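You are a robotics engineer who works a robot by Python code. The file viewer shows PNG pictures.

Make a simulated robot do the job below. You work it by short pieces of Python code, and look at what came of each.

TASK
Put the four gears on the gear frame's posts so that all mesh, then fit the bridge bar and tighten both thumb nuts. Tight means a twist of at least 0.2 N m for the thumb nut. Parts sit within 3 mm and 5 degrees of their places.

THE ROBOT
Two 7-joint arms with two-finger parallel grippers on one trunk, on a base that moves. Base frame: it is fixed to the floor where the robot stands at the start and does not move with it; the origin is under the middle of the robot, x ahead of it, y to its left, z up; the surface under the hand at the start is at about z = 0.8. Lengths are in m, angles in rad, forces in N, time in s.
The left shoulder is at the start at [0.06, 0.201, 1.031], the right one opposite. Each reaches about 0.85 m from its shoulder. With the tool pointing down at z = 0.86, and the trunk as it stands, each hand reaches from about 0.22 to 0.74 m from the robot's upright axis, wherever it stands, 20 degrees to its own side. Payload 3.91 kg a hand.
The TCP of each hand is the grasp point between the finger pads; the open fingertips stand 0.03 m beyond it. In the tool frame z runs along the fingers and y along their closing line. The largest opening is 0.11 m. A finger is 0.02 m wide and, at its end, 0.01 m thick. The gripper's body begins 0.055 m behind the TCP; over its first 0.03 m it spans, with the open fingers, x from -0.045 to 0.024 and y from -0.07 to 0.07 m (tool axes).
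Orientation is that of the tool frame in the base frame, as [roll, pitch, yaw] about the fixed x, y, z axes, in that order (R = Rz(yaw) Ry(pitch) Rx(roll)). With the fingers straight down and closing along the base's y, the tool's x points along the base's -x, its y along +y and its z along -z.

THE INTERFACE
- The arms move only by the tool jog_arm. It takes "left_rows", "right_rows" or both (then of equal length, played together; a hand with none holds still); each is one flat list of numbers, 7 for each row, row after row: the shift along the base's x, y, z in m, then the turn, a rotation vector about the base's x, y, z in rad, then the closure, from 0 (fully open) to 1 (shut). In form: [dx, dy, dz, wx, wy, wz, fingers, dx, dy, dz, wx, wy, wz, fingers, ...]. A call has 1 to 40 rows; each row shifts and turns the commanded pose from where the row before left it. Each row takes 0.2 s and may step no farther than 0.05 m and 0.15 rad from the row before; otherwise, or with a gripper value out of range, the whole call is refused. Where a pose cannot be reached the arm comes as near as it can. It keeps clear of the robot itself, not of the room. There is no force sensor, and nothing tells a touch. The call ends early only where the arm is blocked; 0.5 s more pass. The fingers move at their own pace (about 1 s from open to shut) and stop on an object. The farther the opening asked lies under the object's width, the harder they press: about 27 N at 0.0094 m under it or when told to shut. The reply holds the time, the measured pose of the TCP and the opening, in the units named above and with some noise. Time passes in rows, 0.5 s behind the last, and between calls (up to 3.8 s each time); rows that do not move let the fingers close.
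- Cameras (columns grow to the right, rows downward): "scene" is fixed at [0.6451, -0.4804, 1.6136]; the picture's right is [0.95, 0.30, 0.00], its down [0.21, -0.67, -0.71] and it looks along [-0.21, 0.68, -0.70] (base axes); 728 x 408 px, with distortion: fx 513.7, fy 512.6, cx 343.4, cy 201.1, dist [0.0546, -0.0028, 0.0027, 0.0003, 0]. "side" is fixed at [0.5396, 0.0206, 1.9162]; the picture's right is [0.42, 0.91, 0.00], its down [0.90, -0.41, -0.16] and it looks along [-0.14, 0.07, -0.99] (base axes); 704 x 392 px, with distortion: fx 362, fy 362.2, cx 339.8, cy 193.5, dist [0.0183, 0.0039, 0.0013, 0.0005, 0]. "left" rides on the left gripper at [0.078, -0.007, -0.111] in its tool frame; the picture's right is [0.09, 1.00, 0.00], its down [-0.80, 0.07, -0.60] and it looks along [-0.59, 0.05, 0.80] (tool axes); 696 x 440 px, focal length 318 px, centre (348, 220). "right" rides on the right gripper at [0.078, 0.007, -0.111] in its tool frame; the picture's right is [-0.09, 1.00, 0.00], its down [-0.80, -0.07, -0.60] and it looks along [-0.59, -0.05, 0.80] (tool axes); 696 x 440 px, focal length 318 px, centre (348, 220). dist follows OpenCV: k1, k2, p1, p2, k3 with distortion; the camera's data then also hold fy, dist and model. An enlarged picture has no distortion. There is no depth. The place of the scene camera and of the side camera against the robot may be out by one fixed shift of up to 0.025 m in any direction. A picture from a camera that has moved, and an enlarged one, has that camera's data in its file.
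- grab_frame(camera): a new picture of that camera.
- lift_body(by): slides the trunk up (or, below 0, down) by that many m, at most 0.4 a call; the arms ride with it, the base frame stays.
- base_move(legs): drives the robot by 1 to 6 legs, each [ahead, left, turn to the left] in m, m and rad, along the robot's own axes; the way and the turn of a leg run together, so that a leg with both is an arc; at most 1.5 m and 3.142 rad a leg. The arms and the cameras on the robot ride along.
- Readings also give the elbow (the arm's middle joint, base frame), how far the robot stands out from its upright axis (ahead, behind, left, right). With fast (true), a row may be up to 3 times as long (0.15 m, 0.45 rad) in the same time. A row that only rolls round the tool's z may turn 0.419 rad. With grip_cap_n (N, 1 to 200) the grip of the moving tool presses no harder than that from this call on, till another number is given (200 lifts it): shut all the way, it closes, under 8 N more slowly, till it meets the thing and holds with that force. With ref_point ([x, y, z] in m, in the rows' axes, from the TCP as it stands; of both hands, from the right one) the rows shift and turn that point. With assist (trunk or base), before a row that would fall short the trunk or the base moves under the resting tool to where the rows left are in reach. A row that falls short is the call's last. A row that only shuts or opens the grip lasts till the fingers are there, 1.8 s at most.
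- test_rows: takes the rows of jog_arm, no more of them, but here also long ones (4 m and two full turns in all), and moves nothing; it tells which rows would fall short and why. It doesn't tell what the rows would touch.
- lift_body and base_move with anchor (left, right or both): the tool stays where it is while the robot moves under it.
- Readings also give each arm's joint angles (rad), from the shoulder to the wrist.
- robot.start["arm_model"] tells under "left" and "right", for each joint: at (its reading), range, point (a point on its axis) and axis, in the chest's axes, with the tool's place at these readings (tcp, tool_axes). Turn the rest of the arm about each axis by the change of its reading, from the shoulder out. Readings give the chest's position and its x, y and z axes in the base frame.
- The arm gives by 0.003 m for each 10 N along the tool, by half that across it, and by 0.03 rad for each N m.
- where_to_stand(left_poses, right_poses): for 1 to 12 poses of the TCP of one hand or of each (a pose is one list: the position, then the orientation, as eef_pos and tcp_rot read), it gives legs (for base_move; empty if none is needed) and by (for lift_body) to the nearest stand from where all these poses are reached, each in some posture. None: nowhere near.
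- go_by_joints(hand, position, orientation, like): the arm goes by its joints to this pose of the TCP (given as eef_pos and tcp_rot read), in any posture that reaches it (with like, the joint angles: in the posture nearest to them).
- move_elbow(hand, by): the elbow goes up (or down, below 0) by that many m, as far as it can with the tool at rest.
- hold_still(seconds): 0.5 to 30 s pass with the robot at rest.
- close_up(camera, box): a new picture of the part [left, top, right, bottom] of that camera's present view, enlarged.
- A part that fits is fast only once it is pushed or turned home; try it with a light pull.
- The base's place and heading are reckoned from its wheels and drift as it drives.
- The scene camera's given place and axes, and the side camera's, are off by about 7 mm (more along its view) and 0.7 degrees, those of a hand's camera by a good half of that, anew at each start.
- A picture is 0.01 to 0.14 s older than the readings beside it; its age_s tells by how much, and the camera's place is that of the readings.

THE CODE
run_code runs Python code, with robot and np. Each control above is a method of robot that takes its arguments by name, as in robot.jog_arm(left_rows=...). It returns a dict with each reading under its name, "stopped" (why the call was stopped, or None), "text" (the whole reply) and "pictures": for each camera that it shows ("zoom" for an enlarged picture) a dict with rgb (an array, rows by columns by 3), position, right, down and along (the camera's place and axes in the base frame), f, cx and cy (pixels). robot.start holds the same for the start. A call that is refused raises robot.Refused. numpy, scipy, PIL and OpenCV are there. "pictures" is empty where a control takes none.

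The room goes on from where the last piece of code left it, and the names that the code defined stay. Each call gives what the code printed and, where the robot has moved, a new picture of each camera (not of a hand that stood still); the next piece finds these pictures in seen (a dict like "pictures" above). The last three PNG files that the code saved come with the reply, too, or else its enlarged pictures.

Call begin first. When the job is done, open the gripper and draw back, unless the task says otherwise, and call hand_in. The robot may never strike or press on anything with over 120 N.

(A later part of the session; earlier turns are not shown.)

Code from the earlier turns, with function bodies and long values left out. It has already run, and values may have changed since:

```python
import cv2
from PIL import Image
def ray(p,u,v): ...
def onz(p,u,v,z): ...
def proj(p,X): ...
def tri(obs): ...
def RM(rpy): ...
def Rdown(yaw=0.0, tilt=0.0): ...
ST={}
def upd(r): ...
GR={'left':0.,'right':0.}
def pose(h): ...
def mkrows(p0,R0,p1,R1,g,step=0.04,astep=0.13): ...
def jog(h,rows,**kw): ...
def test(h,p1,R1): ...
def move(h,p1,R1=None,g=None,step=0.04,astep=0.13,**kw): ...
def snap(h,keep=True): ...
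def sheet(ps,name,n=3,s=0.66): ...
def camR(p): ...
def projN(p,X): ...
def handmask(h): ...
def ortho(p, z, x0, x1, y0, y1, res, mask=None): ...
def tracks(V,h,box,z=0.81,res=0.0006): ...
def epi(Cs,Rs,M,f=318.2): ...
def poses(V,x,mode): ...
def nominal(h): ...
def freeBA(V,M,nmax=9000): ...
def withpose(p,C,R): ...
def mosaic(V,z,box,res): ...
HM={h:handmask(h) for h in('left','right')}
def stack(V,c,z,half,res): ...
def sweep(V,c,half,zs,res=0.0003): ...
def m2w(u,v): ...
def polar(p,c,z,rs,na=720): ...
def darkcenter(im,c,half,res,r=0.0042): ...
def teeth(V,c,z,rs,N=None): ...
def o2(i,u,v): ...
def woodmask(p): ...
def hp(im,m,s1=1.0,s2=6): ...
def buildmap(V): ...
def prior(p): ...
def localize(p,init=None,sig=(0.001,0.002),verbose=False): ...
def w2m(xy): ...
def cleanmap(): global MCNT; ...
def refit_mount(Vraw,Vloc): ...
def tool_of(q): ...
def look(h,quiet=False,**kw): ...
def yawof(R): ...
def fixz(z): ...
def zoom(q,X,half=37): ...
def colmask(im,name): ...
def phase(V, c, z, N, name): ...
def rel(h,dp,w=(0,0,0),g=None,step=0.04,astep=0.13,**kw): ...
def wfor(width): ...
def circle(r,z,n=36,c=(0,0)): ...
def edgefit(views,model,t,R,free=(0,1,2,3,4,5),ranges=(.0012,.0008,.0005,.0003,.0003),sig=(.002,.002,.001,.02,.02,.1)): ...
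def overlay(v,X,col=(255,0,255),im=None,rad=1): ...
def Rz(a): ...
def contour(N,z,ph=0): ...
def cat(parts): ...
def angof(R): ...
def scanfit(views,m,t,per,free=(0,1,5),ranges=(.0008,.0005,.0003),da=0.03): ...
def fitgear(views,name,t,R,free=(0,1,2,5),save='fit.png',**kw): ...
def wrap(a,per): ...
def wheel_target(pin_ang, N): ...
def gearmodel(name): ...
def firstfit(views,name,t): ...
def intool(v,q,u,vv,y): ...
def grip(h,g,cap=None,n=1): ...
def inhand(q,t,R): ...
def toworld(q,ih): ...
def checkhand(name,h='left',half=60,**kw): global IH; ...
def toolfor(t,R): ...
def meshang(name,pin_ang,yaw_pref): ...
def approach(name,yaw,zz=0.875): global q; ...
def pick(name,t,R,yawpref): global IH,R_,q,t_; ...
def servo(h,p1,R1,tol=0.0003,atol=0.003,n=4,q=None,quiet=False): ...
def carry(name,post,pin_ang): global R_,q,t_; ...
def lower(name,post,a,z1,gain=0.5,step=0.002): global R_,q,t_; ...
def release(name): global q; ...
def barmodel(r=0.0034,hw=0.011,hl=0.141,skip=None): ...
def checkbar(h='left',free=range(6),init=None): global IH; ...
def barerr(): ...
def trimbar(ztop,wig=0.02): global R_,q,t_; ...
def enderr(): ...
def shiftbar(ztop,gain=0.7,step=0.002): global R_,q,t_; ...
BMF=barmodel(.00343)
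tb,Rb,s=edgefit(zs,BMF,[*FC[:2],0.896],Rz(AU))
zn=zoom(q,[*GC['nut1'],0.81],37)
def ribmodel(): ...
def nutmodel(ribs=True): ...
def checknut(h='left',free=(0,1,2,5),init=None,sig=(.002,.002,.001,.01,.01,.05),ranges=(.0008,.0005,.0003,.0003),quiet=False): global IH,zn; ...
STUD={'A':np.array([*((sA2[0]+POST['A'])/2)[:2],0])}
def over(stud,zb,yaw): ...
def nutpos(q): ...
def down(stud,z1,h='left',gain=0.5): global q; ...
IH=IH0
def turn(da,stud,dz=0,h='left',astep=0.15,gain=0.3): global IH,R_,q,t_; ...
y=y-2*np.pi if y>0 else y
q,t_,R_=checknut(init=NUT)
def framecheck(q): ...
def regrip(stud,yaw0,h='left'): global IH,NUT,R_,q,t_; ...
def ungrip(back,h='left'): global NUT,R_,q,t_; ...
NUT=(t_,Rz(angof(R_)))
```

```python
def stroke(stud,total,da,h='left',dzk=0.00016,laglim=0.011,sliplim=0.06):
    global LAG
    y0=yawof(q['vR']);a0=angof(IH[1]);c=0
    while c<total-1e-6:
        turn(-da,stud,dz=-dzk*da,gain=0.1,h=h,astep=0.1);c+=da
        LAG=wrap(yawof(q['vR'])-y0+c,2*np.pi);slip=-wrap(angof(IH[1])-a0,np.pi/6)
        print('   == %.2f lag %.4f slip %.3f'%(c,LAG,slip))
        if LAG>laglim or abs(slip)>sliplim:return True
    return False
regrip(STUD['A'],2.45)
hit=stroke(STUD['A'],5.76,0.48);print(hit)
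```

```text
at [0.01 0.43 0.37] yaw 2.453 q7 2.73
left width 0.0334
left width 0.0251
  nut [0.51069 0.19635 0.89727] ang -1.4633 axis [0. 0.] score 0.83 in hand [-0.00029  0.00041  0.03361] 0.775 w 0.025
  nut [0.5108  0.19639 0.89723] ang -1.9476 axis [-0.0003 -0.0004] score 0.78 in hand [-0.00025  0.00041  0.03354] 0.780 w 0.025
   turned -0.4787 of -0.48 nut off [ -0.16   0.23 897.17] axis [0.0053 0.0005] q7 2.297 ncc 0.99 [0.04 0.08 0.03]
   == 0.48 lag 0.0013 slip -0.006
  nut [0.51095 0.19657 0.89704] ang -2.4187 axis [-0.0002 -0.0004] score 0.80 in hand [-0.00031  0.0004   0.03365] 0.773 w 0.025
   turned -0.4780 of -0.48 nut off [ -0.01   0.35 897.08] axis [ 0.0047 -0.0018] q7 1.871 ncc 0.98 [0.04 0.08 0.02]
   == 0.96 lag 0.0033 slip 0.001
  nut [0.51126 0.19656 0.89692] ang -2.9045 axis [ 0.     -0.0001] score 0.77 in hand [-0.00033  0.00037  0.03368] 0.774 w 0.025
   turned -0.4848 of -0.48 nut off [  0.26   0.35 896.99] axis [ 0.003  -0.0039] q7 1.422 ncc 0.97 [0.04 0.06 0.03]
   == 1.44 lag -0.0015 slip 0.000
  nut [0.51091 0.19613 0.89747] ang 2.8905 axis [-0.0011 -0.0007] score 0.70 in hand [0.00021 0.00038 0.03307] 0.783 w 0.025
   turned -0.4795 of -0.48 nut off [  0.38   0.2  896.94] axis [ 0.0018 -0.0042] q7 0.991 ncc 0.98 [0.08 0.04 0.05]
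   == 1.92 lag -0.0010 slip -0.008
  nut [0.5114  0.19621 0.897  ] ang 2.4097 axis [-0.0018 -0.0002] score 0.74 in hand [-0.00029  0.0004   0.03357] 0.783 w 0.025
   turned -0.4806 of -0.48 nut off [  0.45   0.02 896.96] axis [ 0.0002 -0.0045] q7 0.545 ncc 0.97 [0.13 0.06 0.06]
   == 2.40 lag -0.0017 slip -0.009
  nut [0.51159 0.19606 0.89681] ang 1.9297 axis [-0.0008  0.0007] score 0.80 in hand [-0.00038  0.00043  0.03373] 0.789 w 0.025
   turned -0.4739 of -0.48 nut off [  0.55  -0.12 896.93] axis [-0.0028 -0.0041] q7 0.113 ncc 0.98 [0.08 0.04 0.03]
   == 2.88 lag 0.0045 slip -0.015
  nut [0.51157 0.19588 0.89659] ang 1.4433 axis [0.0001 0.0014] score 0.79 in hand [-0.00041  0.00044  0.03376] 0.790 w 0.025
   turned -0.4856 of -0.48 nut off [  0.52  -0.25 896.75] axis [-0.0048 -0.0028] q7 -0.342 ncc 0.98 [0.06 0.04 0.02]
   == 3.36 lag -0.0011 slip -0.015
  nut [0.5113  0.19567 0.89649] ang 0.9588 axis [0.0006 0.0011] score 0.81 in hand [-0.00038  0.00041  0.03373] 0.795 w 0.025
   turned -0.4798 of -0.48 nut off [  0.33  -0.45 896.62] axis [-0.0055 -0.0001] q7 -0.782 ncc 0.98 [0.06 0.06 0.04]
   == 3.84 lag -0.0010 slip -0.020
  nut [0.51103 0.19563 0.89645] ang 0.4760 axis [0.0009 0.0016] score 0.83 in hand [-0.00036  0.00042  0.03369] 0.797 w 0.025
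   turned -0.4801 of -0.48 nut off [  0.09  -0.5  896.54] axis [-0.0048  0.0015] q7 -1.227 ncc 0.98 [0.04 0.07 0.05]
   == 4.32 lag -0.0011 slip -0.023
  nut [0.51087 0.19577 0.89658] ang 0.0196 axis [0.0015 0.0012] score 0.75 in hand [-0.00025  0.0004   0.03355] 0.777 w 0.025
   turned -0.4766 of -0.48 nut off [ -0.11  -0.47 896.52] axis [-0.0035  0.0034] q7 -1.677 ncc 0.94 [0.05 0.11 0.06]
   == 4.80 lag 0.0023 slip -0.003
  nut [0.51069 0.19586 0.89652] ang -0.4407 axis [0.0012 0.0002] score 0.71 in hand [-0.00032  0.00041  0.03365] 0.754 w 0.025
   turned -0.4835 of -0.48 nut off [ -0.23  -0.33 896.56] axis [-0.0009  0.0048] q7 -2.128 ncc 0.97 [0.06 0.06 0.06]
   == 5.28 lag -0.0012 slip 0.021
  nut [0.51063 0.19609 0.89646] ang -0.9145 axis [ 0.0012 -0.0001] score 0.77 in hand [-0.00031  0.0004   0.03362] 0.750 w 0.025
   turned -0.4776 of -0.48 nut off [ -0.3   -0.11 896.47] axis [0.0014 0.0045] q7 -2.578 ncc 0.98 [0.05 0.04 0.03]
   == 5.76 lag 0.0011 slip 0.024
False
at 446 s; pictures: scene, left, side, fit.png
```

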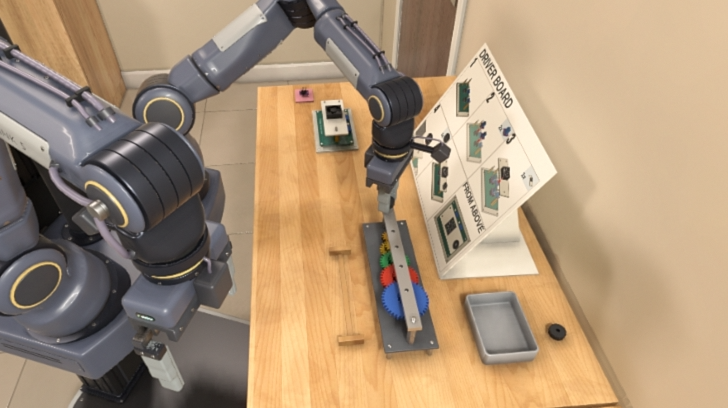

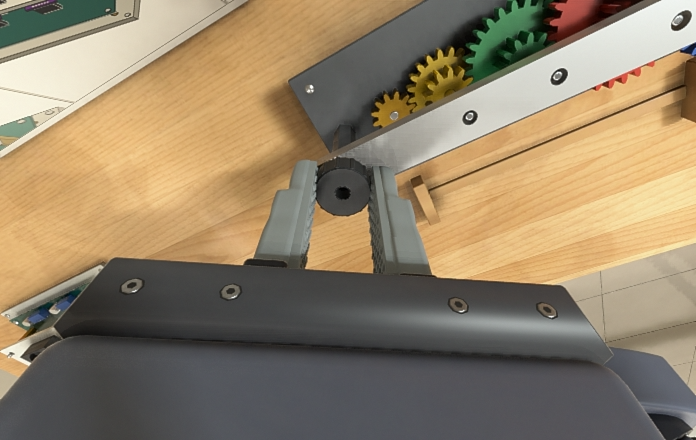

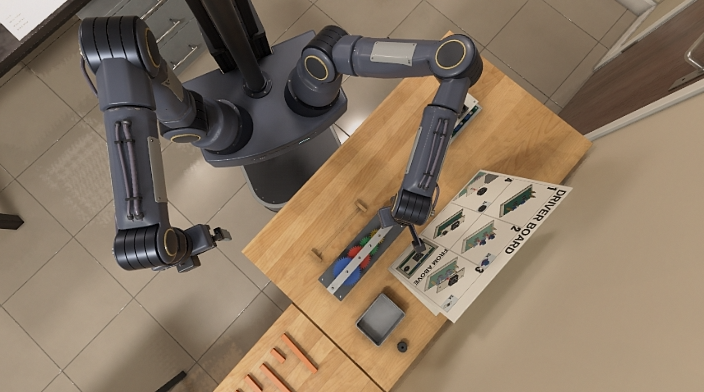

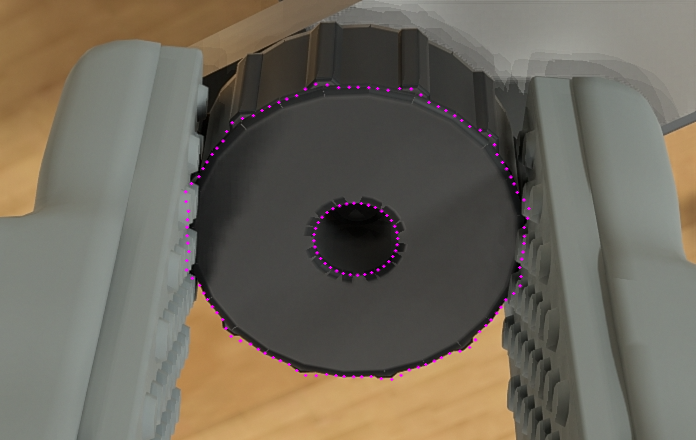

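```python
def ribphase(v,t):
    # rib phase (world angle) from the side wall that faces the camera
    d=v['position']-t;a0=np.arctan2(d[1],d[0]);a=a0+np.linspace(-np.pi/4,np.pi/4,181)[:-1];zs=np.linspace(.007,.0135,14)
    X=np.stack([t[0]+.0139*np.cos(a)[None]+0*zs[:,None],t[1]+.0139*np.sin(a)[None]+0*zs[:,None],t[2]+zs[:,None]+0*a[None]],-1)
    uv=projN(v,X)[0].astype(np.float32);s=np.log(cv2.remap(v['rgb'].astype(np.float32).mean(2),uv[...,0],uv[...,1],cv2.INTER_LINEAR)+5).mean(0)
    g=abs(np.gradient(s));g=np.sqrt(g);F=((g-g.mean())*np.exp(12j*a)).mean();return np.angle(F)/12
def stroke(stud,total,da,h='left',dzk=0.00016,laglim=0.011,sliplim=0.06,fc=False,ref=None):
    global LAG,REF
    rp=lambda:ribphase(zn,q['vp']+q['vR']@IH[0])-yawof(q['vR'])
    if ref is None:REF=[yawof(q['vR']),rp(),0]
    c=0
    while c<total-1e-6:
        turn(-da,stud,dz=-dzk*da,gain=0.1,h=h,astep=0.1);c+=da;REF[2]+=da
        LAG=wrap(yawof(q['vR'])-REF[0]+REF[2],2*np.pi);slip=wrap(rp()-REF[1],np.pi/6)
        print('   == %.2f lag %.4f slip %.3f'%(REF[2],LAG,slip))
        if fc:framecheck(q)
        if LAG>laglim or abs(slip)>sliplim:return True
    return False
ungrip(4.19)
regrip(STUD['A'],0.88)
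hit=stroke(STUD['A'],3.0,0.15,fc=True);print(hit)
```

```text
left width 0.0443
  nut [0.51073 0.19609 0.89657] ang -0.9241 axis [0. 0.] score 0.83 in hand [ 0.00073 -0.00005  0.03368] 0.760 w 0.0443
  nut [0.5112  0.19646 0.89644] ang -0.9279 axis [0. 0.] score 0.83 in hand [-0.00055  0.00012  0.03363] -1.333 w 0.0443
  at [-0.22  0.03  0.55] yaw 0.904 q7 1.326
left width 0.0333
left width 0.0254
  nut [0.51128 0.19657 0.89625] ang -0.9543 axis [0. 0.] score 0.75 in hand [-0.00087  0.00038  0.03349] -1.283 w 0.0254
  nut [0.51125 0.19645 0.8963 ] ang -1.1224 axis [-0.0004 -0.0005] score 0.77 in hand [-0.00083  0.00039  0.03343] -1.268 w 0.0254
   turned -0.1530 of -0.15 nut off [  0.34   0.27 896.24] axis [ 0.0003 -0.0034] q7 1.196 ncc 0.98 [0.07 0.06 0.04]
   == 0.15 lag -0.0030 slip -0.003
   bar moved mm [-0.15 -0.23] mrad -1.0 score 0.76
  nut [0.51124 0.19635 0.89643] ang -1.2757 axis [-0.0001 -0.0002] score 0.74 in hand [-0.00072  0.00039  0.03329] -1.263 w 0.0254
   turned -0.1482 of -0.15 nut off [  0.42   0.22 896.24] axis [-0.0007 -0.0037] q7 1.058 ncc 0.98 [0.07 0.04 0.04]
   == 0.30 lag -0.0012 slip -0.003
   bar moved mm [-0.14 -0.11] mrad -1.8 score 0.71
  nut [0.51121 0.19631 0.89647] ang -1.4243 axis [-0.0001 -0.0002] score 0.73 in hand [-0.00068  0.00039  0.03322] -1.262 w 0.0254
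   turned -0.1481 of -0.15 nut off [  0.44   0.18 896.21] axis [-0.0012 -0.0035] q7 0.92 ncc 0.98 [0.08 0.04 0.05]
   == 0.45 lag 0.0008 slip 0.010
   bar moved mm [-0.09 -0.12] mrad -0.1 score 0.70
  nut [0.51135 0.19628 0.89643] ang -1.5790 axis [0.0005 0.    ] score 0.76 in hand [-0.00075  0.00039  0.0333 ] -1.258 w 0.0254
   turned -0.1512 of -0.15 nut off [  0.52   0.1  896.24] axis [-0.0023 -0.0035] q7 0.778 ncc 0.98 [0.08 0.04 0.05]
   == 0.60 lag -0.0004 slip 0.015
   bar moved mm [-0.02 -0.13] mrad 0.0 score 0.72
  nut [0.51122 0.19624 0.8966 ] ang -1.7317 axis [-0.0002  0.    ] score 0.81 in hand [-0.00069  0.00039  0.03315] -1.256 w 0.0254
   turned -0.1502 of -0.15 nut off [  0.45   0.05 896.27] axis [-0.0022 -0.0032] q7 0.639 ncc 0.97 [0.12 0.06 0.06]
   == 0.75 lag -0.0006 slip 0.015
   bar moved mm [ 0.04 -0.43] mrad -1.7 score 0.63
  nut [0.51136 0.19622 0.89636] ang -1.8804 axis [ 0.0002 -0.    ] score 0.79 in hand [-0.00078  0.0004   0.03333] -1.259 w 0.0254
   turned -0.1514 of -0.15 nut off [  0.5   0.  896.2] axis [-0.003  -0.0027] q7 0.497 ncc 0.97 [0.13 0.06 0.06]
   == 0.90 lag -0.0020 slip 0.012
   bar moved mm [-0.01 -0.33] mrad -1.0 score 0.69
  nut [0.5114  0.19618 0.89645] ang -2.0338 axis [ 0.0013 -0.    ] score 0.83 in hand [-0.00075  0.00039  0.03329] -1.255 w 0.0254
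   turned -0.1494 of -0.15 nut off [  0.57  -0.05 896.25] axis [-0.0044 -0.0023] q7 0.37 ncc 0.96 [0.12 0.06 0.05]
   == 1.05 lag -0.0014 slip 0.008
   bar moved mm [ 0.4  -0.73] mrad -1.9 score 0.76
  nut [0.51148 0.19614 0.89634] ang -2.1849 axis [ 0.0018 -0.0001] score 0.81 in hand [-0.00081  0.0004   0.03336] -1.254 w 0.0254
   turned -0.1504 of -0.15 nut off [  0.59  -0.09 896.22] axis [-0.0053 -0.0018] q7 0.229 ncc 0.97 [0.09 0.05 0.03]
   == 1.20 lag -0.0018 slip 0.003
   bar moved mm [ 0.17 -0.47] mrad -1.8 score 1.00
  nut [0.51143 0.19615 0.89638] ang -2.3339 axis [ 0.0016 -0.0001] score 0.83 in hand [-0.00077  0.0004   0.0333 ] -1.254 w 0.0254
   turned -0.1491 of -0.15 nut off [  0.56  -0.12 896.19] axis [-0.0053 -0.0012] q7 0.089 ncc 0.98 [0.08 0.04 0.02]
   == 1.35 lag -0.0009 slip 0.011
   bar moved mm [ 0.18 -0.41] mrad -2.0 score 0.71
  nut [0.51158 0.19599 0.89613] ang -2.4872 axis [0.0005 0.0017] score 0.80 in hand [-0.00093  0.00041  0.03351] -1.252 w 0.0254
   turned -0.1516 of -0.15 nut off [  0.57  -0.21 896.15] axis [-0.0043 -0.0024] q7 -0.052 ncc 0.98 [0.07 0.04 0.02]
   == 1.50 lag -0.0025 slip 0.008
   bar moved mm [ 0.13 -0.45] mrad -3.2 score 1.00
  nut [0.51172 0.19584 0.89586] ang -2.6353 axis [-0.0009  0.0039] score 0.79 in hand [-0.00106  0.00042  0.03369] -1.252 w 0.0254
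   turned -0.1474 of -0.15 nut off [  0.61  -0.26 896.06] axis [-0.003 -0.004] q7 -0.192 ncc 0.99 [0.06 0.04 0.02]
   == 1.65 lag 0.0000 slip 0.009
   bar moved mm [ 0.17 -0.3 ] mrad 7.4 score 1.00
  nut [0.51164 0.19574 0.89585] ang -2.7853 axis [0.0011 0.0045] score 0.81 in hand [-0.00105  0.00041  0.03367] -1.252 w 0.0254
   turned -0.1500 of -0.15 nut off [  0.55  -0.35 896.03] axis [-0.005  -0.0041] q7 -0.333 ncc 0.98 [0.06 0.04 0.02]
   == 1.80 lag 0.0001 slip 0.008
   bar moved mm [ 0.3  -0.43] mrad -2.6 score 1.00
  nut [0.51156 0.19564 0.89579] ang -2.9399 axis [-0.0011  0.0047] score 0.84 in hand [-0.0011   0.00041  0.03375] -1.248 w 0.0254
   turned -0.1503 of -0.15 nut off [  0.47  -0.37 896.05] axis [-0.0027 -0.0036] q7 -0.464 ncc 0.98 [0.06 0.05 0.03]
   == 1.95 lag -0.0002 slip 0.011
   bar moved mm [ 0.16 -0.37] mrad -5.1 score 1.00
  nut [0.51143 0.19569 0.89598] ang -3.0978 axis [-0.0001  0.005 ] score 0.78 in hand [-0.00095  0.00042  0.03353] -1.240 w 0.0254
   turned -0.1501 of -0.15 nut off [  0.41  -0.45 896.02] axis [-0.0035 -0.0034] q7 -0.606 ncc 0.98 [0.06 0.05 0.03]
   == 2.10 lag -0.0003 slip 0.008
Traceback (most recent call last):
  File "code61", line 21, in <module>
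    hit=stroke(STUD['A'],3.0,0.15,fc=True);print(hit)
  File "code61", line 16, in stroke
    if fc:framecheck(q)
          ~~~~~~~~~~^^^
  File "code59", line 4, in framecheck
    t,R,s=edgefit([v],BMF,tb,Rb,free=(0,1,5),ranges=(.002,.0012,.0008,.0006));print('   bar moved mm',((t-tb)[:2]*1000).round(2),'mrad %.1f'%((angof(R)-angof(Rb))*1000),'score %.2f'%s)
          ~~~~~~~^^^^^^^^^^^^^^^^^^^^^^^^^^^^^^^^^^^^^^^^^^^^^^^^^^^^^^^^^^^^
  File "code18", line 34, in edgefit
    J=np.c_[m,np.cross(X-t,m)];w=np.clip(b/np.percentile(b[ok],60),0,1)**2*ok
                                           ~~~~~~~~~~~~~^^^^^^^^^^
IndexError: index -1 is out of bounds for axis 0 with size 0
at 474 s; pictures: scene, left, side, fit.png
```

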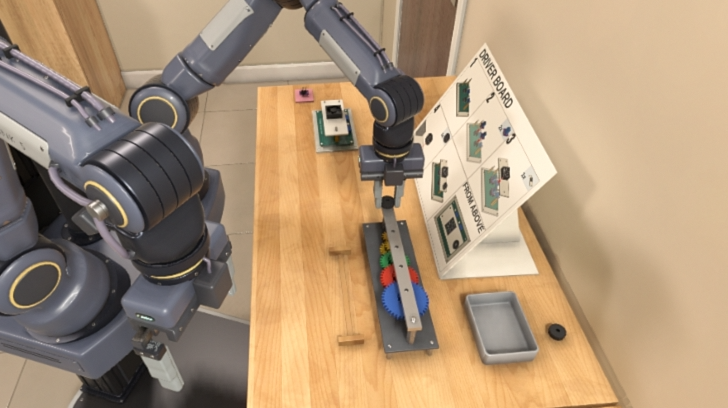

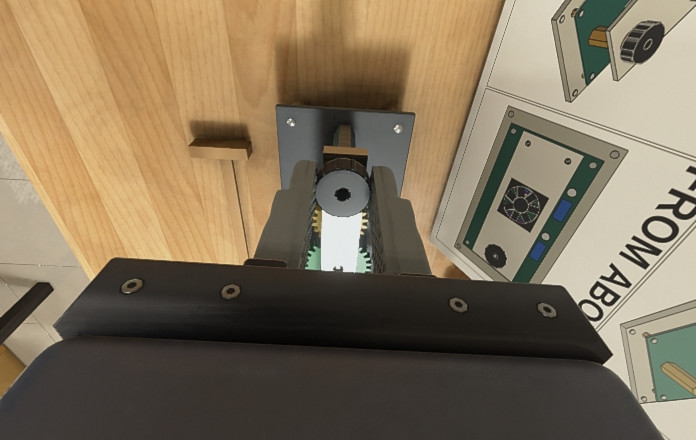

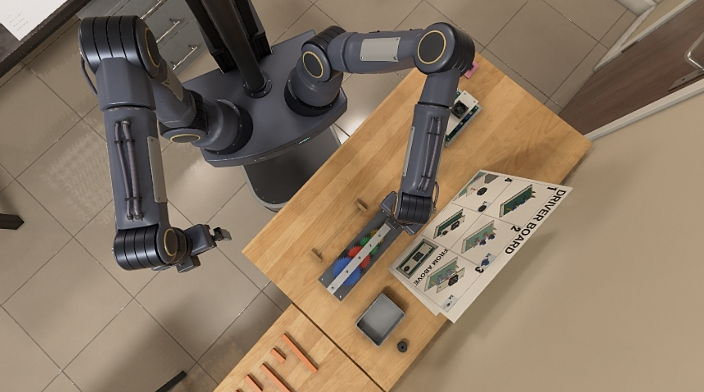

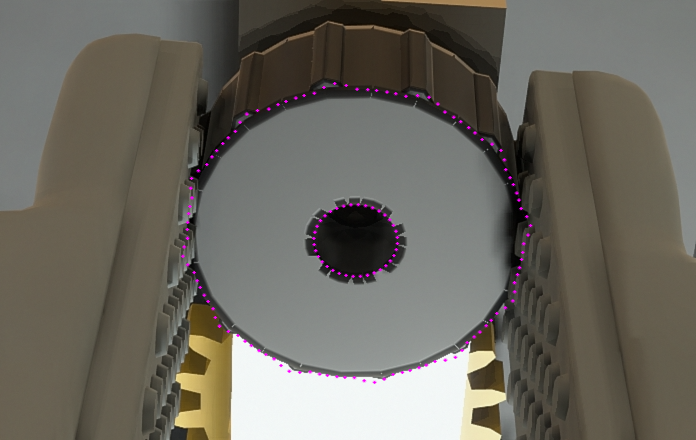

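```python
def sceneshot():return robot.close_up(camera='scene',box=[375,325,445,365])['pictures']['zoom']['rgb']
SC0=sceneshot()
def framecheck(q=None):
    a=cv2.cvtColor(SC0,cv2.COLOR_RGB2GRAY).astype(np.float32);b=cv2.cvtColor(sceneshot(),cv2.COLOR_RGB2GRAY).astype(np.float32)
    f=lambda g:cv2.GaussianBlur(g,(0,0),1.5)-cv2.GaussianBlur(g,(0,0),6)
    m=cv2.matchTemplate(f(b),f(a)[130:330,60:680],cv2.TM_CCOEFF_NORMED);_,s,_,l=cv2.minMaxLoc(m);print('   frame shift px (0.18 mm each)',l[0]-60,l[1]-130,'%.2f'%s)
hit=stroke(STUD['A'],2.1,0.15,fc=True,ref=True);print(hit)
Image.fromarray(SC0).save('sc.png')
```

```text
nut [0.51133 0.19562 0.89586] ang 3.0468 axis [0.0005 0.0032] score 0.81 in hand [-0.00097  0.00039  0.03356] -1.252 w 0.0254
   turned -0.1505 of -0.15 nut off [  0.34  -0.49 895.94] axis [-0.0038 -0.0011] q7 -0.745 ncc 0.98 [0.06 0.06 0.03]
   == 2.25 lag -0.0008 slip 0.008
   frame shift px (0.18 mm each) 0 0 1.00
  nut [0.51124 0.19569 0.89599] ang 2.9017 axis [0.0008 0.0016] score 0.80 in hand [-0.00086  0.00041  0.03342] -1.256 w 0.0254
   turned -0.1500 of -0.15 nut off [  0.26  -0.52 895.92] axis [-0.0037  0.001 ] q7 -0.885 ncc 0.98 [0.05 0.07 0.04]
   == 2.40 lag -0.0007 slip 0.008
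   frame shift px (0.18 mm each) 0 0 1.00
  nut [0.51119 0.1958  0.89611] ang 2.7536 axis [ 0.0001 -0.0008] score 0.81 in hand [-0.00074  0.00039  0.03328] -1.260 w 0.0254
   turned -0.1516 of -0.15 nut off [  0.21  -0.53 895.9 ] axis [-0.0026  0.0038] q7 -1.016 ncc 0.98 [0.05 0.07 0.04]
   == 2.55 lag -0.0023 slip 0.008
   frame shift px (0.18 mm each) 0 0 1.00
  nut [0.51113 0.19579 0.89608] ang 2.6126 axis [-0.0001 -0.001 ] score 0.81 in hand [-0.00074  0.0004   0.0333 ] -1.264 w 0.0254
   turned -0.1456 of -0.15 nut off [  0.12  -0.53 895.89] axis [-0.002   0.0044] q7 -1.154 ncc 0.98 [0.04 0.08 0.05]
   == 2.70 lag 0.0021 slip 0.015
   frame shift px (0.18 mm each) 0 0 1.00
  nut [0.51108 0.19578 0.89618] ang 2.4565 axis [-0.0004 -0.0031] score 0.79 in hand [-0.00068  0.0004   0.0332 ] -1.263 w 0.0254
   turned -0.1547 of -0.15 nut off [  0.03  -0.59 895.9 ] axis [-0.0011  0.0067] q7 -1.297 ncc 0.96 [0.03 0.07 0.05]
   == 2.85 lag -0.0027 slip 0.011
   frame shift px (0.18 mm each) 0 0 1.00
  nut [0.511   0.19566 0.89614] ang 2.3152 axis [-0.0026  0.001 ] score 0.81 in hand [-0.00073  0.0004   0.0333 ] -1.268 w 0.0254
   turned -0.1457 of -0.15 nut off [ -0.04  -0.65 895.96] axis [0.0016 0.0028] q7 -1.436 ncc 0.93 [0.04 0.08 0.05]
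   == 3.00 lag 0.0016 slip 0.023
   frame shift px (0.18 mm each) 0 0 1.00
  nut [0.51098 0.19572 0.8962 ] ang 2.1668 axis [-0.002   0.0023] score 0.78 in hand [-0.00069  0.00039  0.03325] -1.272 w 0.0254
   turned -0.1532 of -0.15 nut off [ -0.09  -0.61 895.97] axis [0.0016 0.0015] q7 -1.583 ncc 0.93 [0.04 0.09 0.06]
   == 3.15 lag -0.0016 slip 0.025
   frame shift px (0.18 mm each) 0 0 1.00
  nut [0.51095 0.19579 0.8962 ] ang 2.0204 axis [-0.0004  0.0023] score 0.75 in hand [-0.00067  0.0004   0.03324] -1.276 w 0.0254
   turned -0.1497 of -0.15 nut off [ -0.16  -0.53 895.95] axis [0.0006 0.0015] q7 -1.719 ncc 0.94 [0.05 0.11 0.06]
   == 3.30 lag -0.0013 slip 0.026
   frame shift px (0.18 mm each) 0 0 1.00
  nut [0.51095 0.19585 0.89623] ang 1.8765 axis [-0.0014  0.0026] score 0.77 in hand [-0.00064  0.00041  0.03321] -1.281 w 0.0254
   turned -0.1490 of -0.15 nut off [ -0.21  -0.45 895.95] axis [0.0022 0.0012] q7 -1.861 ncc 0.95 [0.05 0.12 0.06]
   == 3.45 lag -0.0003 slip 0.026
   frame shift px (0.18 mm each) 0 0 1.00
  nut [0.5109  0.19583 0.89625] ang 1.7394 axis [-0.003   0.0025] score 0.75 in hand [-0.00051  0.00038  0.03319] -1.294 w 0.0254
   turned -0.1503 of -0.15 nut off [ -0.38  -0.52 895.95] axis [0.0043 0.0011] q7 -2.002 ncc 0.96 [0.06 0.09 0.06]
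   == 3.60 lag -0.0006 slip 0.053
   frame shift px (0.18 mm each) 0 0 1.00
  nut [0.51077 0.19584 0.89616] ang 1.5935 axis [-0.0013  0.0047] score 0.76 in hand [-0.00054  0.0004   0.03336] -1.298 w 0.0254
   turned -0.1495 of -0.15 nut off [ -0.5   -0.43 896.03] axis [ 0.0031 -0.0013] q7 -2.147 ncc 0.97 [0.06 0.06 0.06]
   == 3.75 lag -0.0001 slip 0.066
   frame shift px (0.18 mm each) 0 0 1.00
True
at 488 s; pictures: scene, left, side, fit.png, sc.png
```

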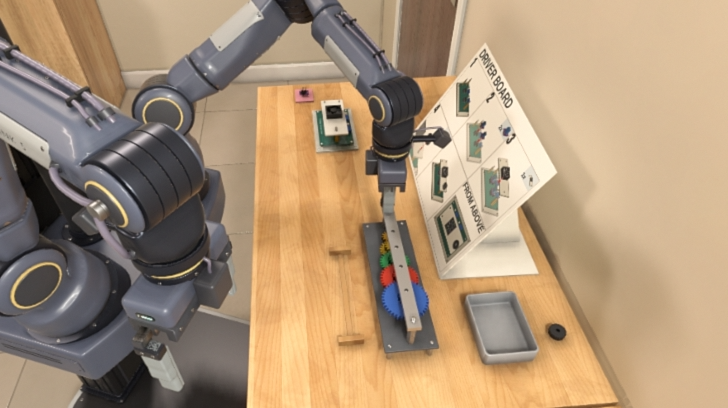

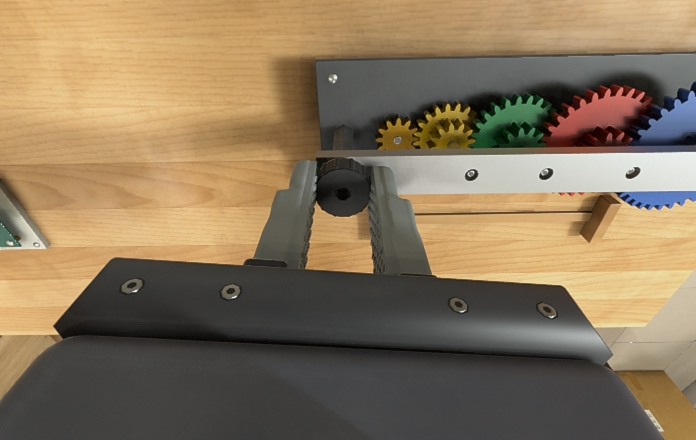

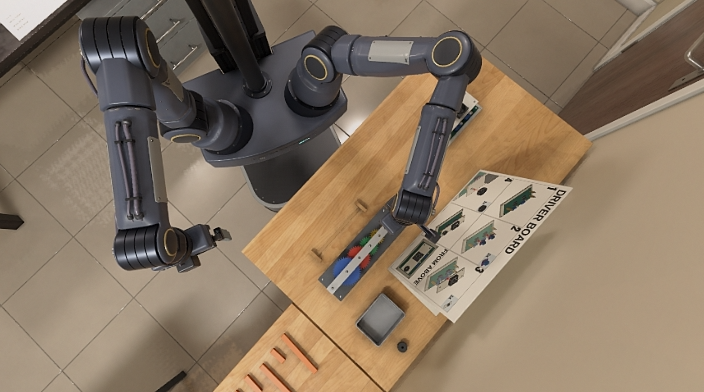

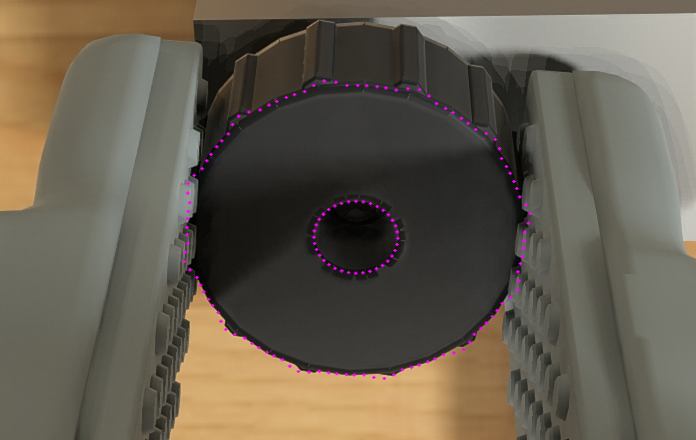

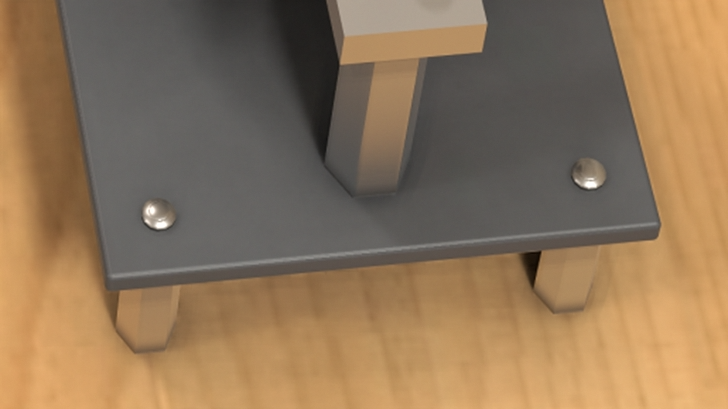

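```python
hit=stroke(STUD['A'],0.6,0.1,fc=True,ref=True,sliplim=0.25,dzk=0);print(hit)
```

```text
nut [0.51069 0.19582 0.89609] ang 1.4992 axis [0.     0.0039] score 0.77 in hand [-0.0006   0.0004   0.03346] -1.300 w 0.0255
   turned -0.0972 of -0.10 nut off [ -0.53  -0.41 896.06] axis [ 0.002  -0.0007] q7 -2.241 ncc 0.97 [0.08 0.06 0.06]
   == 3.85 lag 0.0027 slip 0.072
   frame shift px (0.18 mm each) 0 0 1.00
  nut [0.51066 0.19593 0.89605] ang 1.4014 axis [0.0001 0.003 ] score 0.77 in hand [-0.0006   0.00041  0.03346] -1.305 w 0.0255
   turned -0.1028 of -0.10 nut off [ -0.57  -0.26 896.02] axis [ 0.0023 -0.0001] q7 -2.332 ncc 0.97 [0.08 0.05 0.06]
   == 3.95 lag -0.0001 slip 0.074
   frame shift px (0.18 mm each) 0 0 1.00
  nut [0.5107  0.19599 0.89615] ang 1.3099 axis [0.0005 0.0006] score 0.81 in hand [-0.00052  0.00041  0.03335] -1.312 w 0.0255
   turned -0.0982 of -0.10 nut off [ -0.6   -0.18 896.01] axis [0.0022 0.0021] q7 -2.424 ncc 0.98 [0.06 0.05 0.04]
   == 4.05 lag 0.0017 slip 0.073
   frame shift px (0.18 mm each) 0 0 1.00
  nut [0.51072 0.19606 0.89617] ang 1.2200 axis [-0.0007 -0.0001] score 0.82 in hand [-0.0005   0.0004   0.03332] -1.321 w 0.0255
   turned -0.0988 of -0.10 nut off [ -0.59  -0.08 896.  ] axis [0.0036 0.0025] q7 -2.519 ncc 0.98 [0.05 0.04 0.04]
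   == 4.15 lag 0.0029 slip 0.087
   frame shift px (0.18 mm each) 0 0 1.00
  nut [0.51074 0.19609 0.89618] ang 1.1282 axis [-0.0009  0.0004] score 0.80 in hand [-0.00052  0.0004   0.03329] -1.328 w 0.0255
   turned -0.0983 of -0.10 nut off [ -0.55  -0.02 895.98] axis [0.0041 0.0018] q7 -2.613 ncc 0.98 [0.04 0.04 0.03]
   == 4.25 lag 0.0046 slip 0.081
   frame shift px (0.18 mm each) 0 0 1.00
  nut [0.51074 0.19617 0.89617] ang 1.0429 axis [-0.0014 -0.0004] score 0.81 in hand [-0.00061  0.00038  0.03326] -1.342 w 0.0255
   turned -0.0997 of -0.10 nut off [ -0.46   0.06 895.94] axis [0.0048 0.0022] q7 -2.709 ncc 0.98 [0.04 0.04 0.03]
   == 4.35 lag 0.0049 slip 0.089
   frame shift px (0.18 mm each) 0 0 1.00
False
at 494 s; pictures: scene, left, side, fit.png
```

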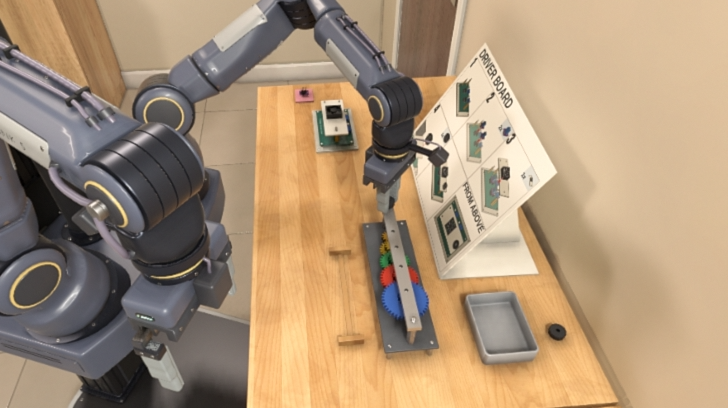

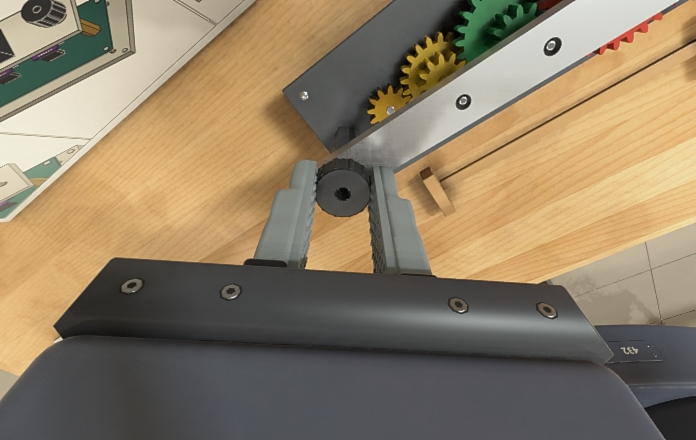

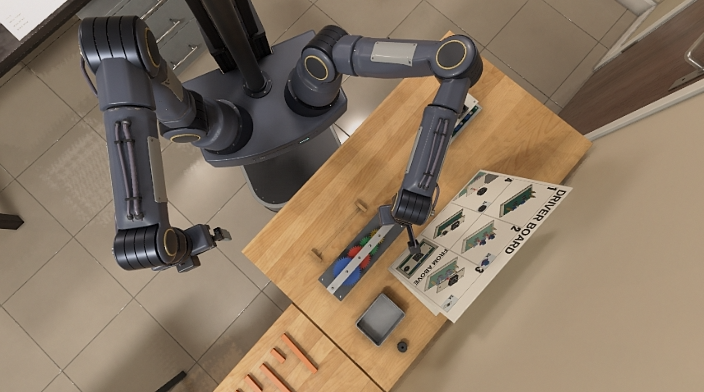

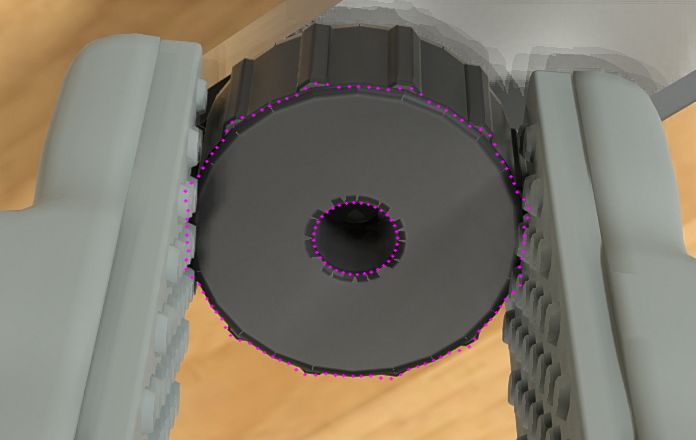

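```python
yb4=yawof(q['vR'])
ungrip(0);print('spring back',wrap(yawof(q['vR'])-yb4,2*np.pi))
rel('left',[0,0,0],[0,0,4.7],astep=0.15);q,t_,R_=checknut(init=NUT);NUT=(t_,R_)
regrip(STUD['A'],1.25)
hit=stroke(STUD['A'],1.5,0.1,fc=True,sliplim=0.2,dzk=0,laglim=0.013);print(hit)
```

```text
left width 0.0444
  nut [0.51083 0.19614 0.89625] ang 1.0612 axis [0. 0.] score 0.89 in hand [-0.0005   0.00048  0.03336] -1.370 w 0.0444
spring back -0.009769384451108198
  look left [0.5114 0.1958 0.9301] yaw 1.2528 z-axis [ 0.0026 -0.0019] ncc 0.97 35501 sd [0.05 0.06 0.02] dprior [-0.3 -0.3 -0.6  0.4 -0.4 -0.2]
  nut [0.51103 0.19633 0.89611] ang 1.0624 axis [0. 0.] score 0.87 in hand [-0.00039  0.00065  0.03394] -2.951 w 0.0444
  at [-0.02  0.24  0.12] yaw 1.319 q7 1.707
left width 0.0336
left width 0.0252
  nut [0.511   0.19639 0.89602] ang 1.0654 axis [0. 0.] score 0.78 in hand [0.00026 0.00034 0.0329 ] -2.888 w 0.0252
  nut [0.511   0.19635 0.89611] ang 0.9894 axis [0.0012 0.0002] score 0.80 in hand [0.00022 0.00034 0.03279] -2.904 w 0.0253
   turned -0.0924 of -0.10 nut off [  0.04   0.12 896.  ] axis [-0.0045 -0.001 ] q7 1.62 ncc 0.97 [0.04 0.06 0.02]
   == 0.10 lag 0.0076 slip 0.055
   frame shift px (0.18 mm each) 0 0 1.00
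  nut [0.51113 0.19642 0.8961 ] ang 0.9104 axis [-0.0012 -0.0005] score 0.80 in hand [-0.00009  0.00032  0.03283] -2.923 w 0.0255
   turned -0.0974 of -0.10 nut off [  0.02  -0.09 896.03] axis [-0.0022 -0.0001] q7 1.546 ncc 0.97 [0.04 0.06 0.03]
   == 0.20 lag 0.0102 slip 0.110
   frame shift px (0.18 mm each) 0 0 1.00
  nut [0.51114 0.19639 0.89613] ang 0.8314 axis [0.0017 0.0003] score 0.65 in hand [0.00048 0.0003  0.03287] -2.946 w 0.0257
   turned -0.1022 of -0.10 nut off [  0.27   0.4  896.1 ] axis [-0.0051 -0.0004] q7 1.45 ncc 0.97 [0.04 0.06 0.03]
   == 0.30 lag 0.0080 slip 0.199
   frame shift px (0.18 mm each) 0 0 1.00
  nut [0.51126 0.19646 0.89599] ang 0.7382 axis [-0.0024 -0.    ] score 0.61 in hand [-0.00012  0.00029  0.03297] -2.955 w 0.0262
   turned -0.1027 of -0.10 nut off [  0.05  -0.01 896.06] axis [-0.001   0.0002] q7 1.358 ncc 0.97 [0.04 0.06 0.03]
   == 0.40 lag 0.0053 slip -0.226
   frame shift px (0.18 mm each) 0 0 1.00
True
at 509 s; pictures: scene, left, side, fit.png
```

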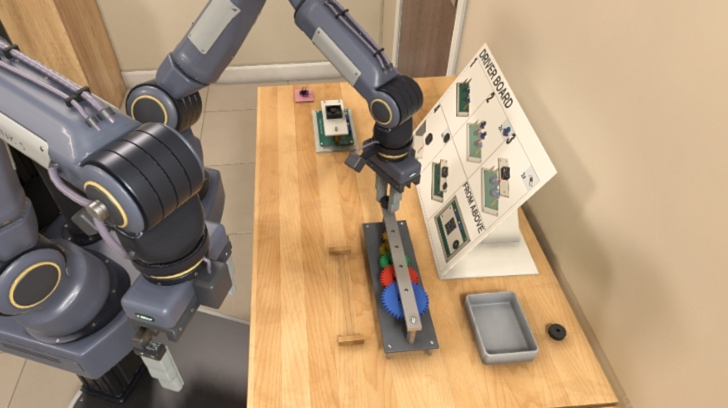

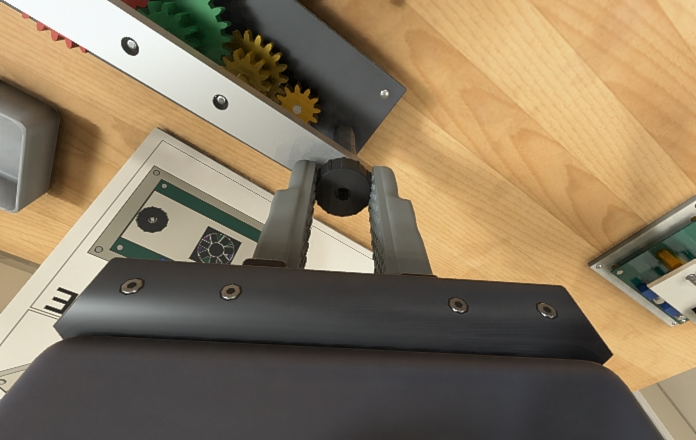

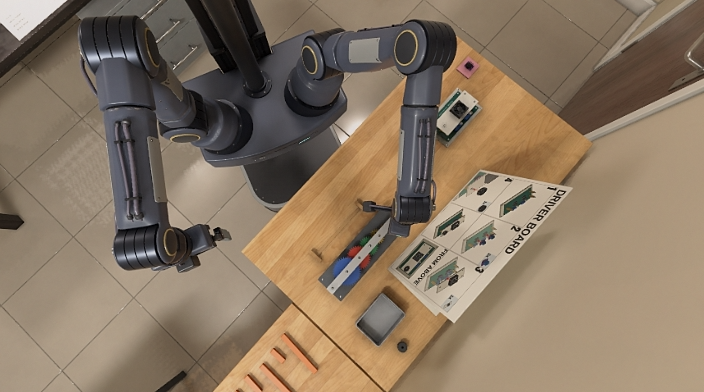

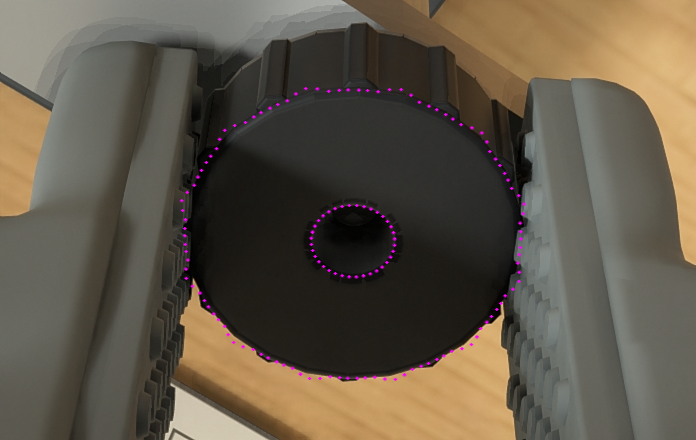

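```python
def lagrun(n,da=0.07,h='left'):
    global q,zn
    L=[]
    for i in range(n):
        jog(h,[[0,0,0,0,0,-da,GR[h]]]);REF[2]+=da
        q=look(h,quiet=True);c=q['vp']+q['vR']@IH[0];zn=zoom(q,c+[0,0,.013],37)
        lag=wrap(yawof(q['vR'])-REF[0]+REF[2],2*np.pi);L.append(lag)
        print('  %.2f lag %.4f rib world %.3f w %.4f'%(REF[2],lag,ribphase(zn,c),ST[h+'_gripper_width']))
    return np.array(L)
La=lagrun(16);framecheck()
grip('left',wfor(0.044))
Lb=lagrun(10)
print('mean lag loaded %.4f free %.4f -> N m mean %.2f, peak %.2f'%(La.mean(),Lb.mean(),(La.mean()-Lb.mean())/.03,(La.max()-Lb.mean())/.03))
```

```text
0.47 lag 0.0049 rib world -0.103 w 0.0256
  0.54 lag 0.0050 rib world -0.084 w 0.0254
  0.61 lag 0.0071 rib world -0.080 w 0.0254
  0.68 lag 0.0059 rib world -0.113 w 0.0254
  0.75 lag 0.0084 rib world -0.133 w 0.0255
  0.82 lag 0.0090 rib world -0.183 w 0.0254
  0.89 lag 0.0091 rib world -0.183 w 0.0261
  0.96 lag 0.0101 rib world -0.172 w 0.0259
  1.03 lag 0.0048 rib world -0.183 w 0.0259
  1.10 lag 0.0048 rib world -0.192 w 0.0258
  1.17 lag 0.0035 rib world -0.188 w 0.0256
  1.24 lag 0.0043 rib world -0.188 w 0.0253
  1.31 lag 0.0034 rib world -0.198 w 0.0252
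  1.38 lag 0.0044 rib world -0.221 w 0.0256
  1.45 lag 0.0040 rib world -0.248 w 0.0256
  1.52 lag 0.0106 rib world -0.258 w 0.0258
   frame shift px (0.18 mm each) 0 0 1.00
left width 0.044
  1.59 lag 0.0013 rib world -0.248 w 0.0440
  1.66 lag 0.0052 rib world -0.177 w 0.0440
  1.73 lag 0.0054 rib world -0.169 w 0.0440
  1.80 lag 0.0056 rib world -0.204 w 0.0440
  1.87 lag 0.0058 rib world -0.205 w 0.0440
  1.94 lag 0.0060 rib world -0.211 w 0.0440
  2.01 lag 0.0060 rib world -0.215 w 0.0440
  2.08 lag 0.0062 rib world -0.225 w 0.0440
  2.15 lag 0.0063 rib world -0.231 w 0.0440
  2.22 lag 0.0004 rib world -0.248 w 0.0440
mean lag loaded 0.0062 free 0.0048 -> N m mean 0.05, peak 0.19
at 537 s; pictures: scene, left, side, 1210_zoom.png, 1214_zoom.png, 1218_zoom.png
```

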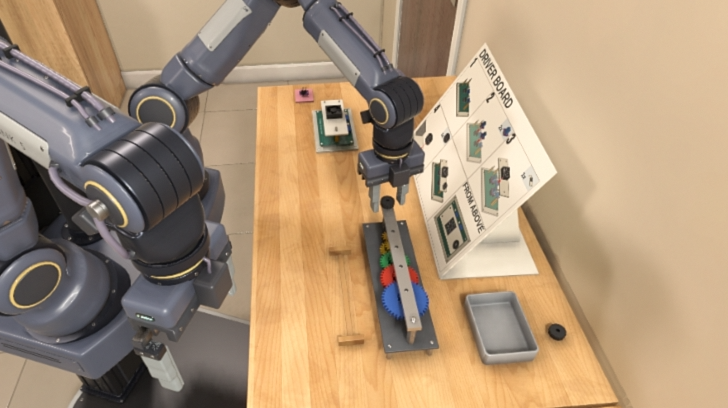

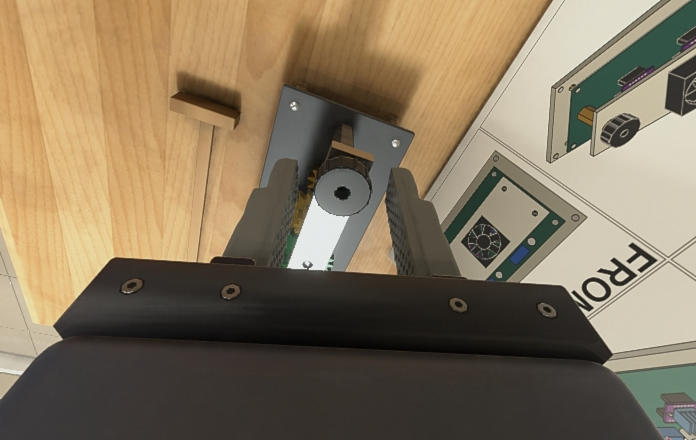

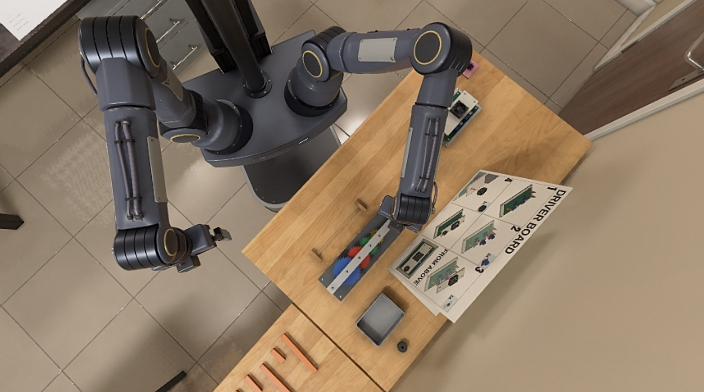

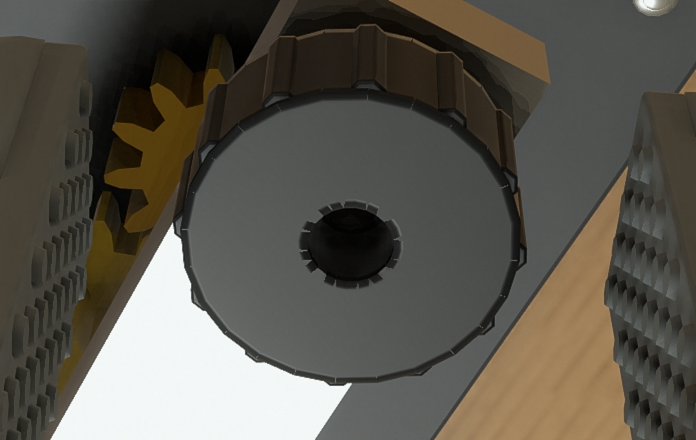

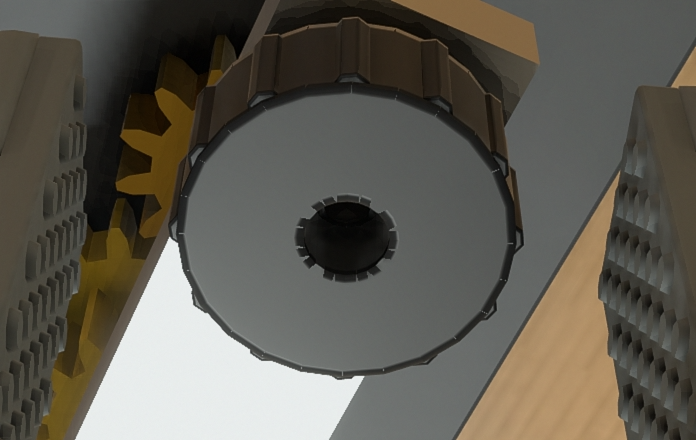

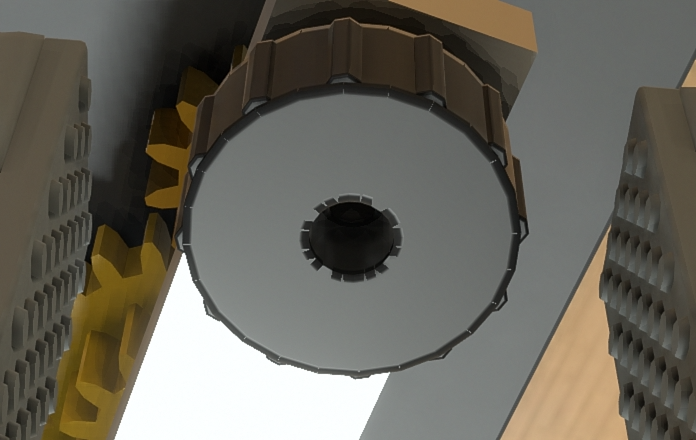

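```python
q,t_,R_=checknut(init=(NUT[0],Rz(-0.22)));NUT=(t_,R_)
rel('left',[0,0,0],[0,0,2.0],astep=0.15);q,t_,R_=checknut(init=NUT);NUT=(t_,R_)
regrip(STUD['A'],1.4)
z0=q['vp'][2];c=0
for d in(0.002,0.002,0.002,0.001):
    rel('left',[0,0,-d],step=0.001);c+=d
    q=look('left',quiet=True);mv=z0-q['vp'][2];print('commanded %.1f mm, moved %.2f mm, push %.1f N'%(c*1000,mv*1000,(c-mv)/0.0003))
    if mv>0.0015:break
rel('left',[0,0,c-mv],step=0.002);q=look('left');framecheck()
```

```text
look left [0.5116 0.1955 0.9285] yaw -0.9003 z-axis [-0.0014  0.0034] ncc 0.98 31027 sd [0.06 0.04 0.02] dprior [-0.4 -0.   0.  -1.2  2.2  0.6]
  nut [0.51146 0.19602 0.89599] ang -0.2322 axis [0. 0.] score 0.84 in hand [0.0004  0.00019 0.03252] 2.473 w 0.044
  look left [0.5115 0.1955 0.9291] yaw 1.1014 z-axis [-0.0057  0.0021] ncc 0.97 35894 sd [0.03 0.06 0.03] dprior [ 0.6 -0.5  0.  -0.   0.  -1. ]
  nut [0.51111 0.19638 0.89604] ang -0.2572 axis [0. 0.] score 0.83 in hand [-0.00064  0.00053  0.03308] -1.783 w 0.044
  at [-0.47  0.15  0.24] yaw 1.575 q7 1.95
left width 0.033
left width 0.0254
  nut [0.51093 0.19647 0.89597] ang -0.2444 axis [0. 0.] score 0.78 in hand [-0.00051  0.00037  0.03333] -1.322 w 0.0254
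commanded 2.0 mm, moved 0.01 mm, push 6.6 N
commanded 4.0 mm, moved -0.01 mm, push 13.4 N
commanded 6.0 mm, moved 0.01 mm, push 20.0 N
commanded 7.0 mm, moved 0.02 mm, push 23.3 N
  look left [0.5112 0.1957 0.9293] yaw 1.5760 z-axis [0.0022 0.0063] ncc 0.98 31089 sd [0.04 0.08 0.03] dprior [-0.1 -0.4 -1.1 -0.5 -1.4 -0.3]
   frame shift px (0.18 mm each) 0 0 1.00
at 552 s; pictures: scene, left, side, fit.png
```

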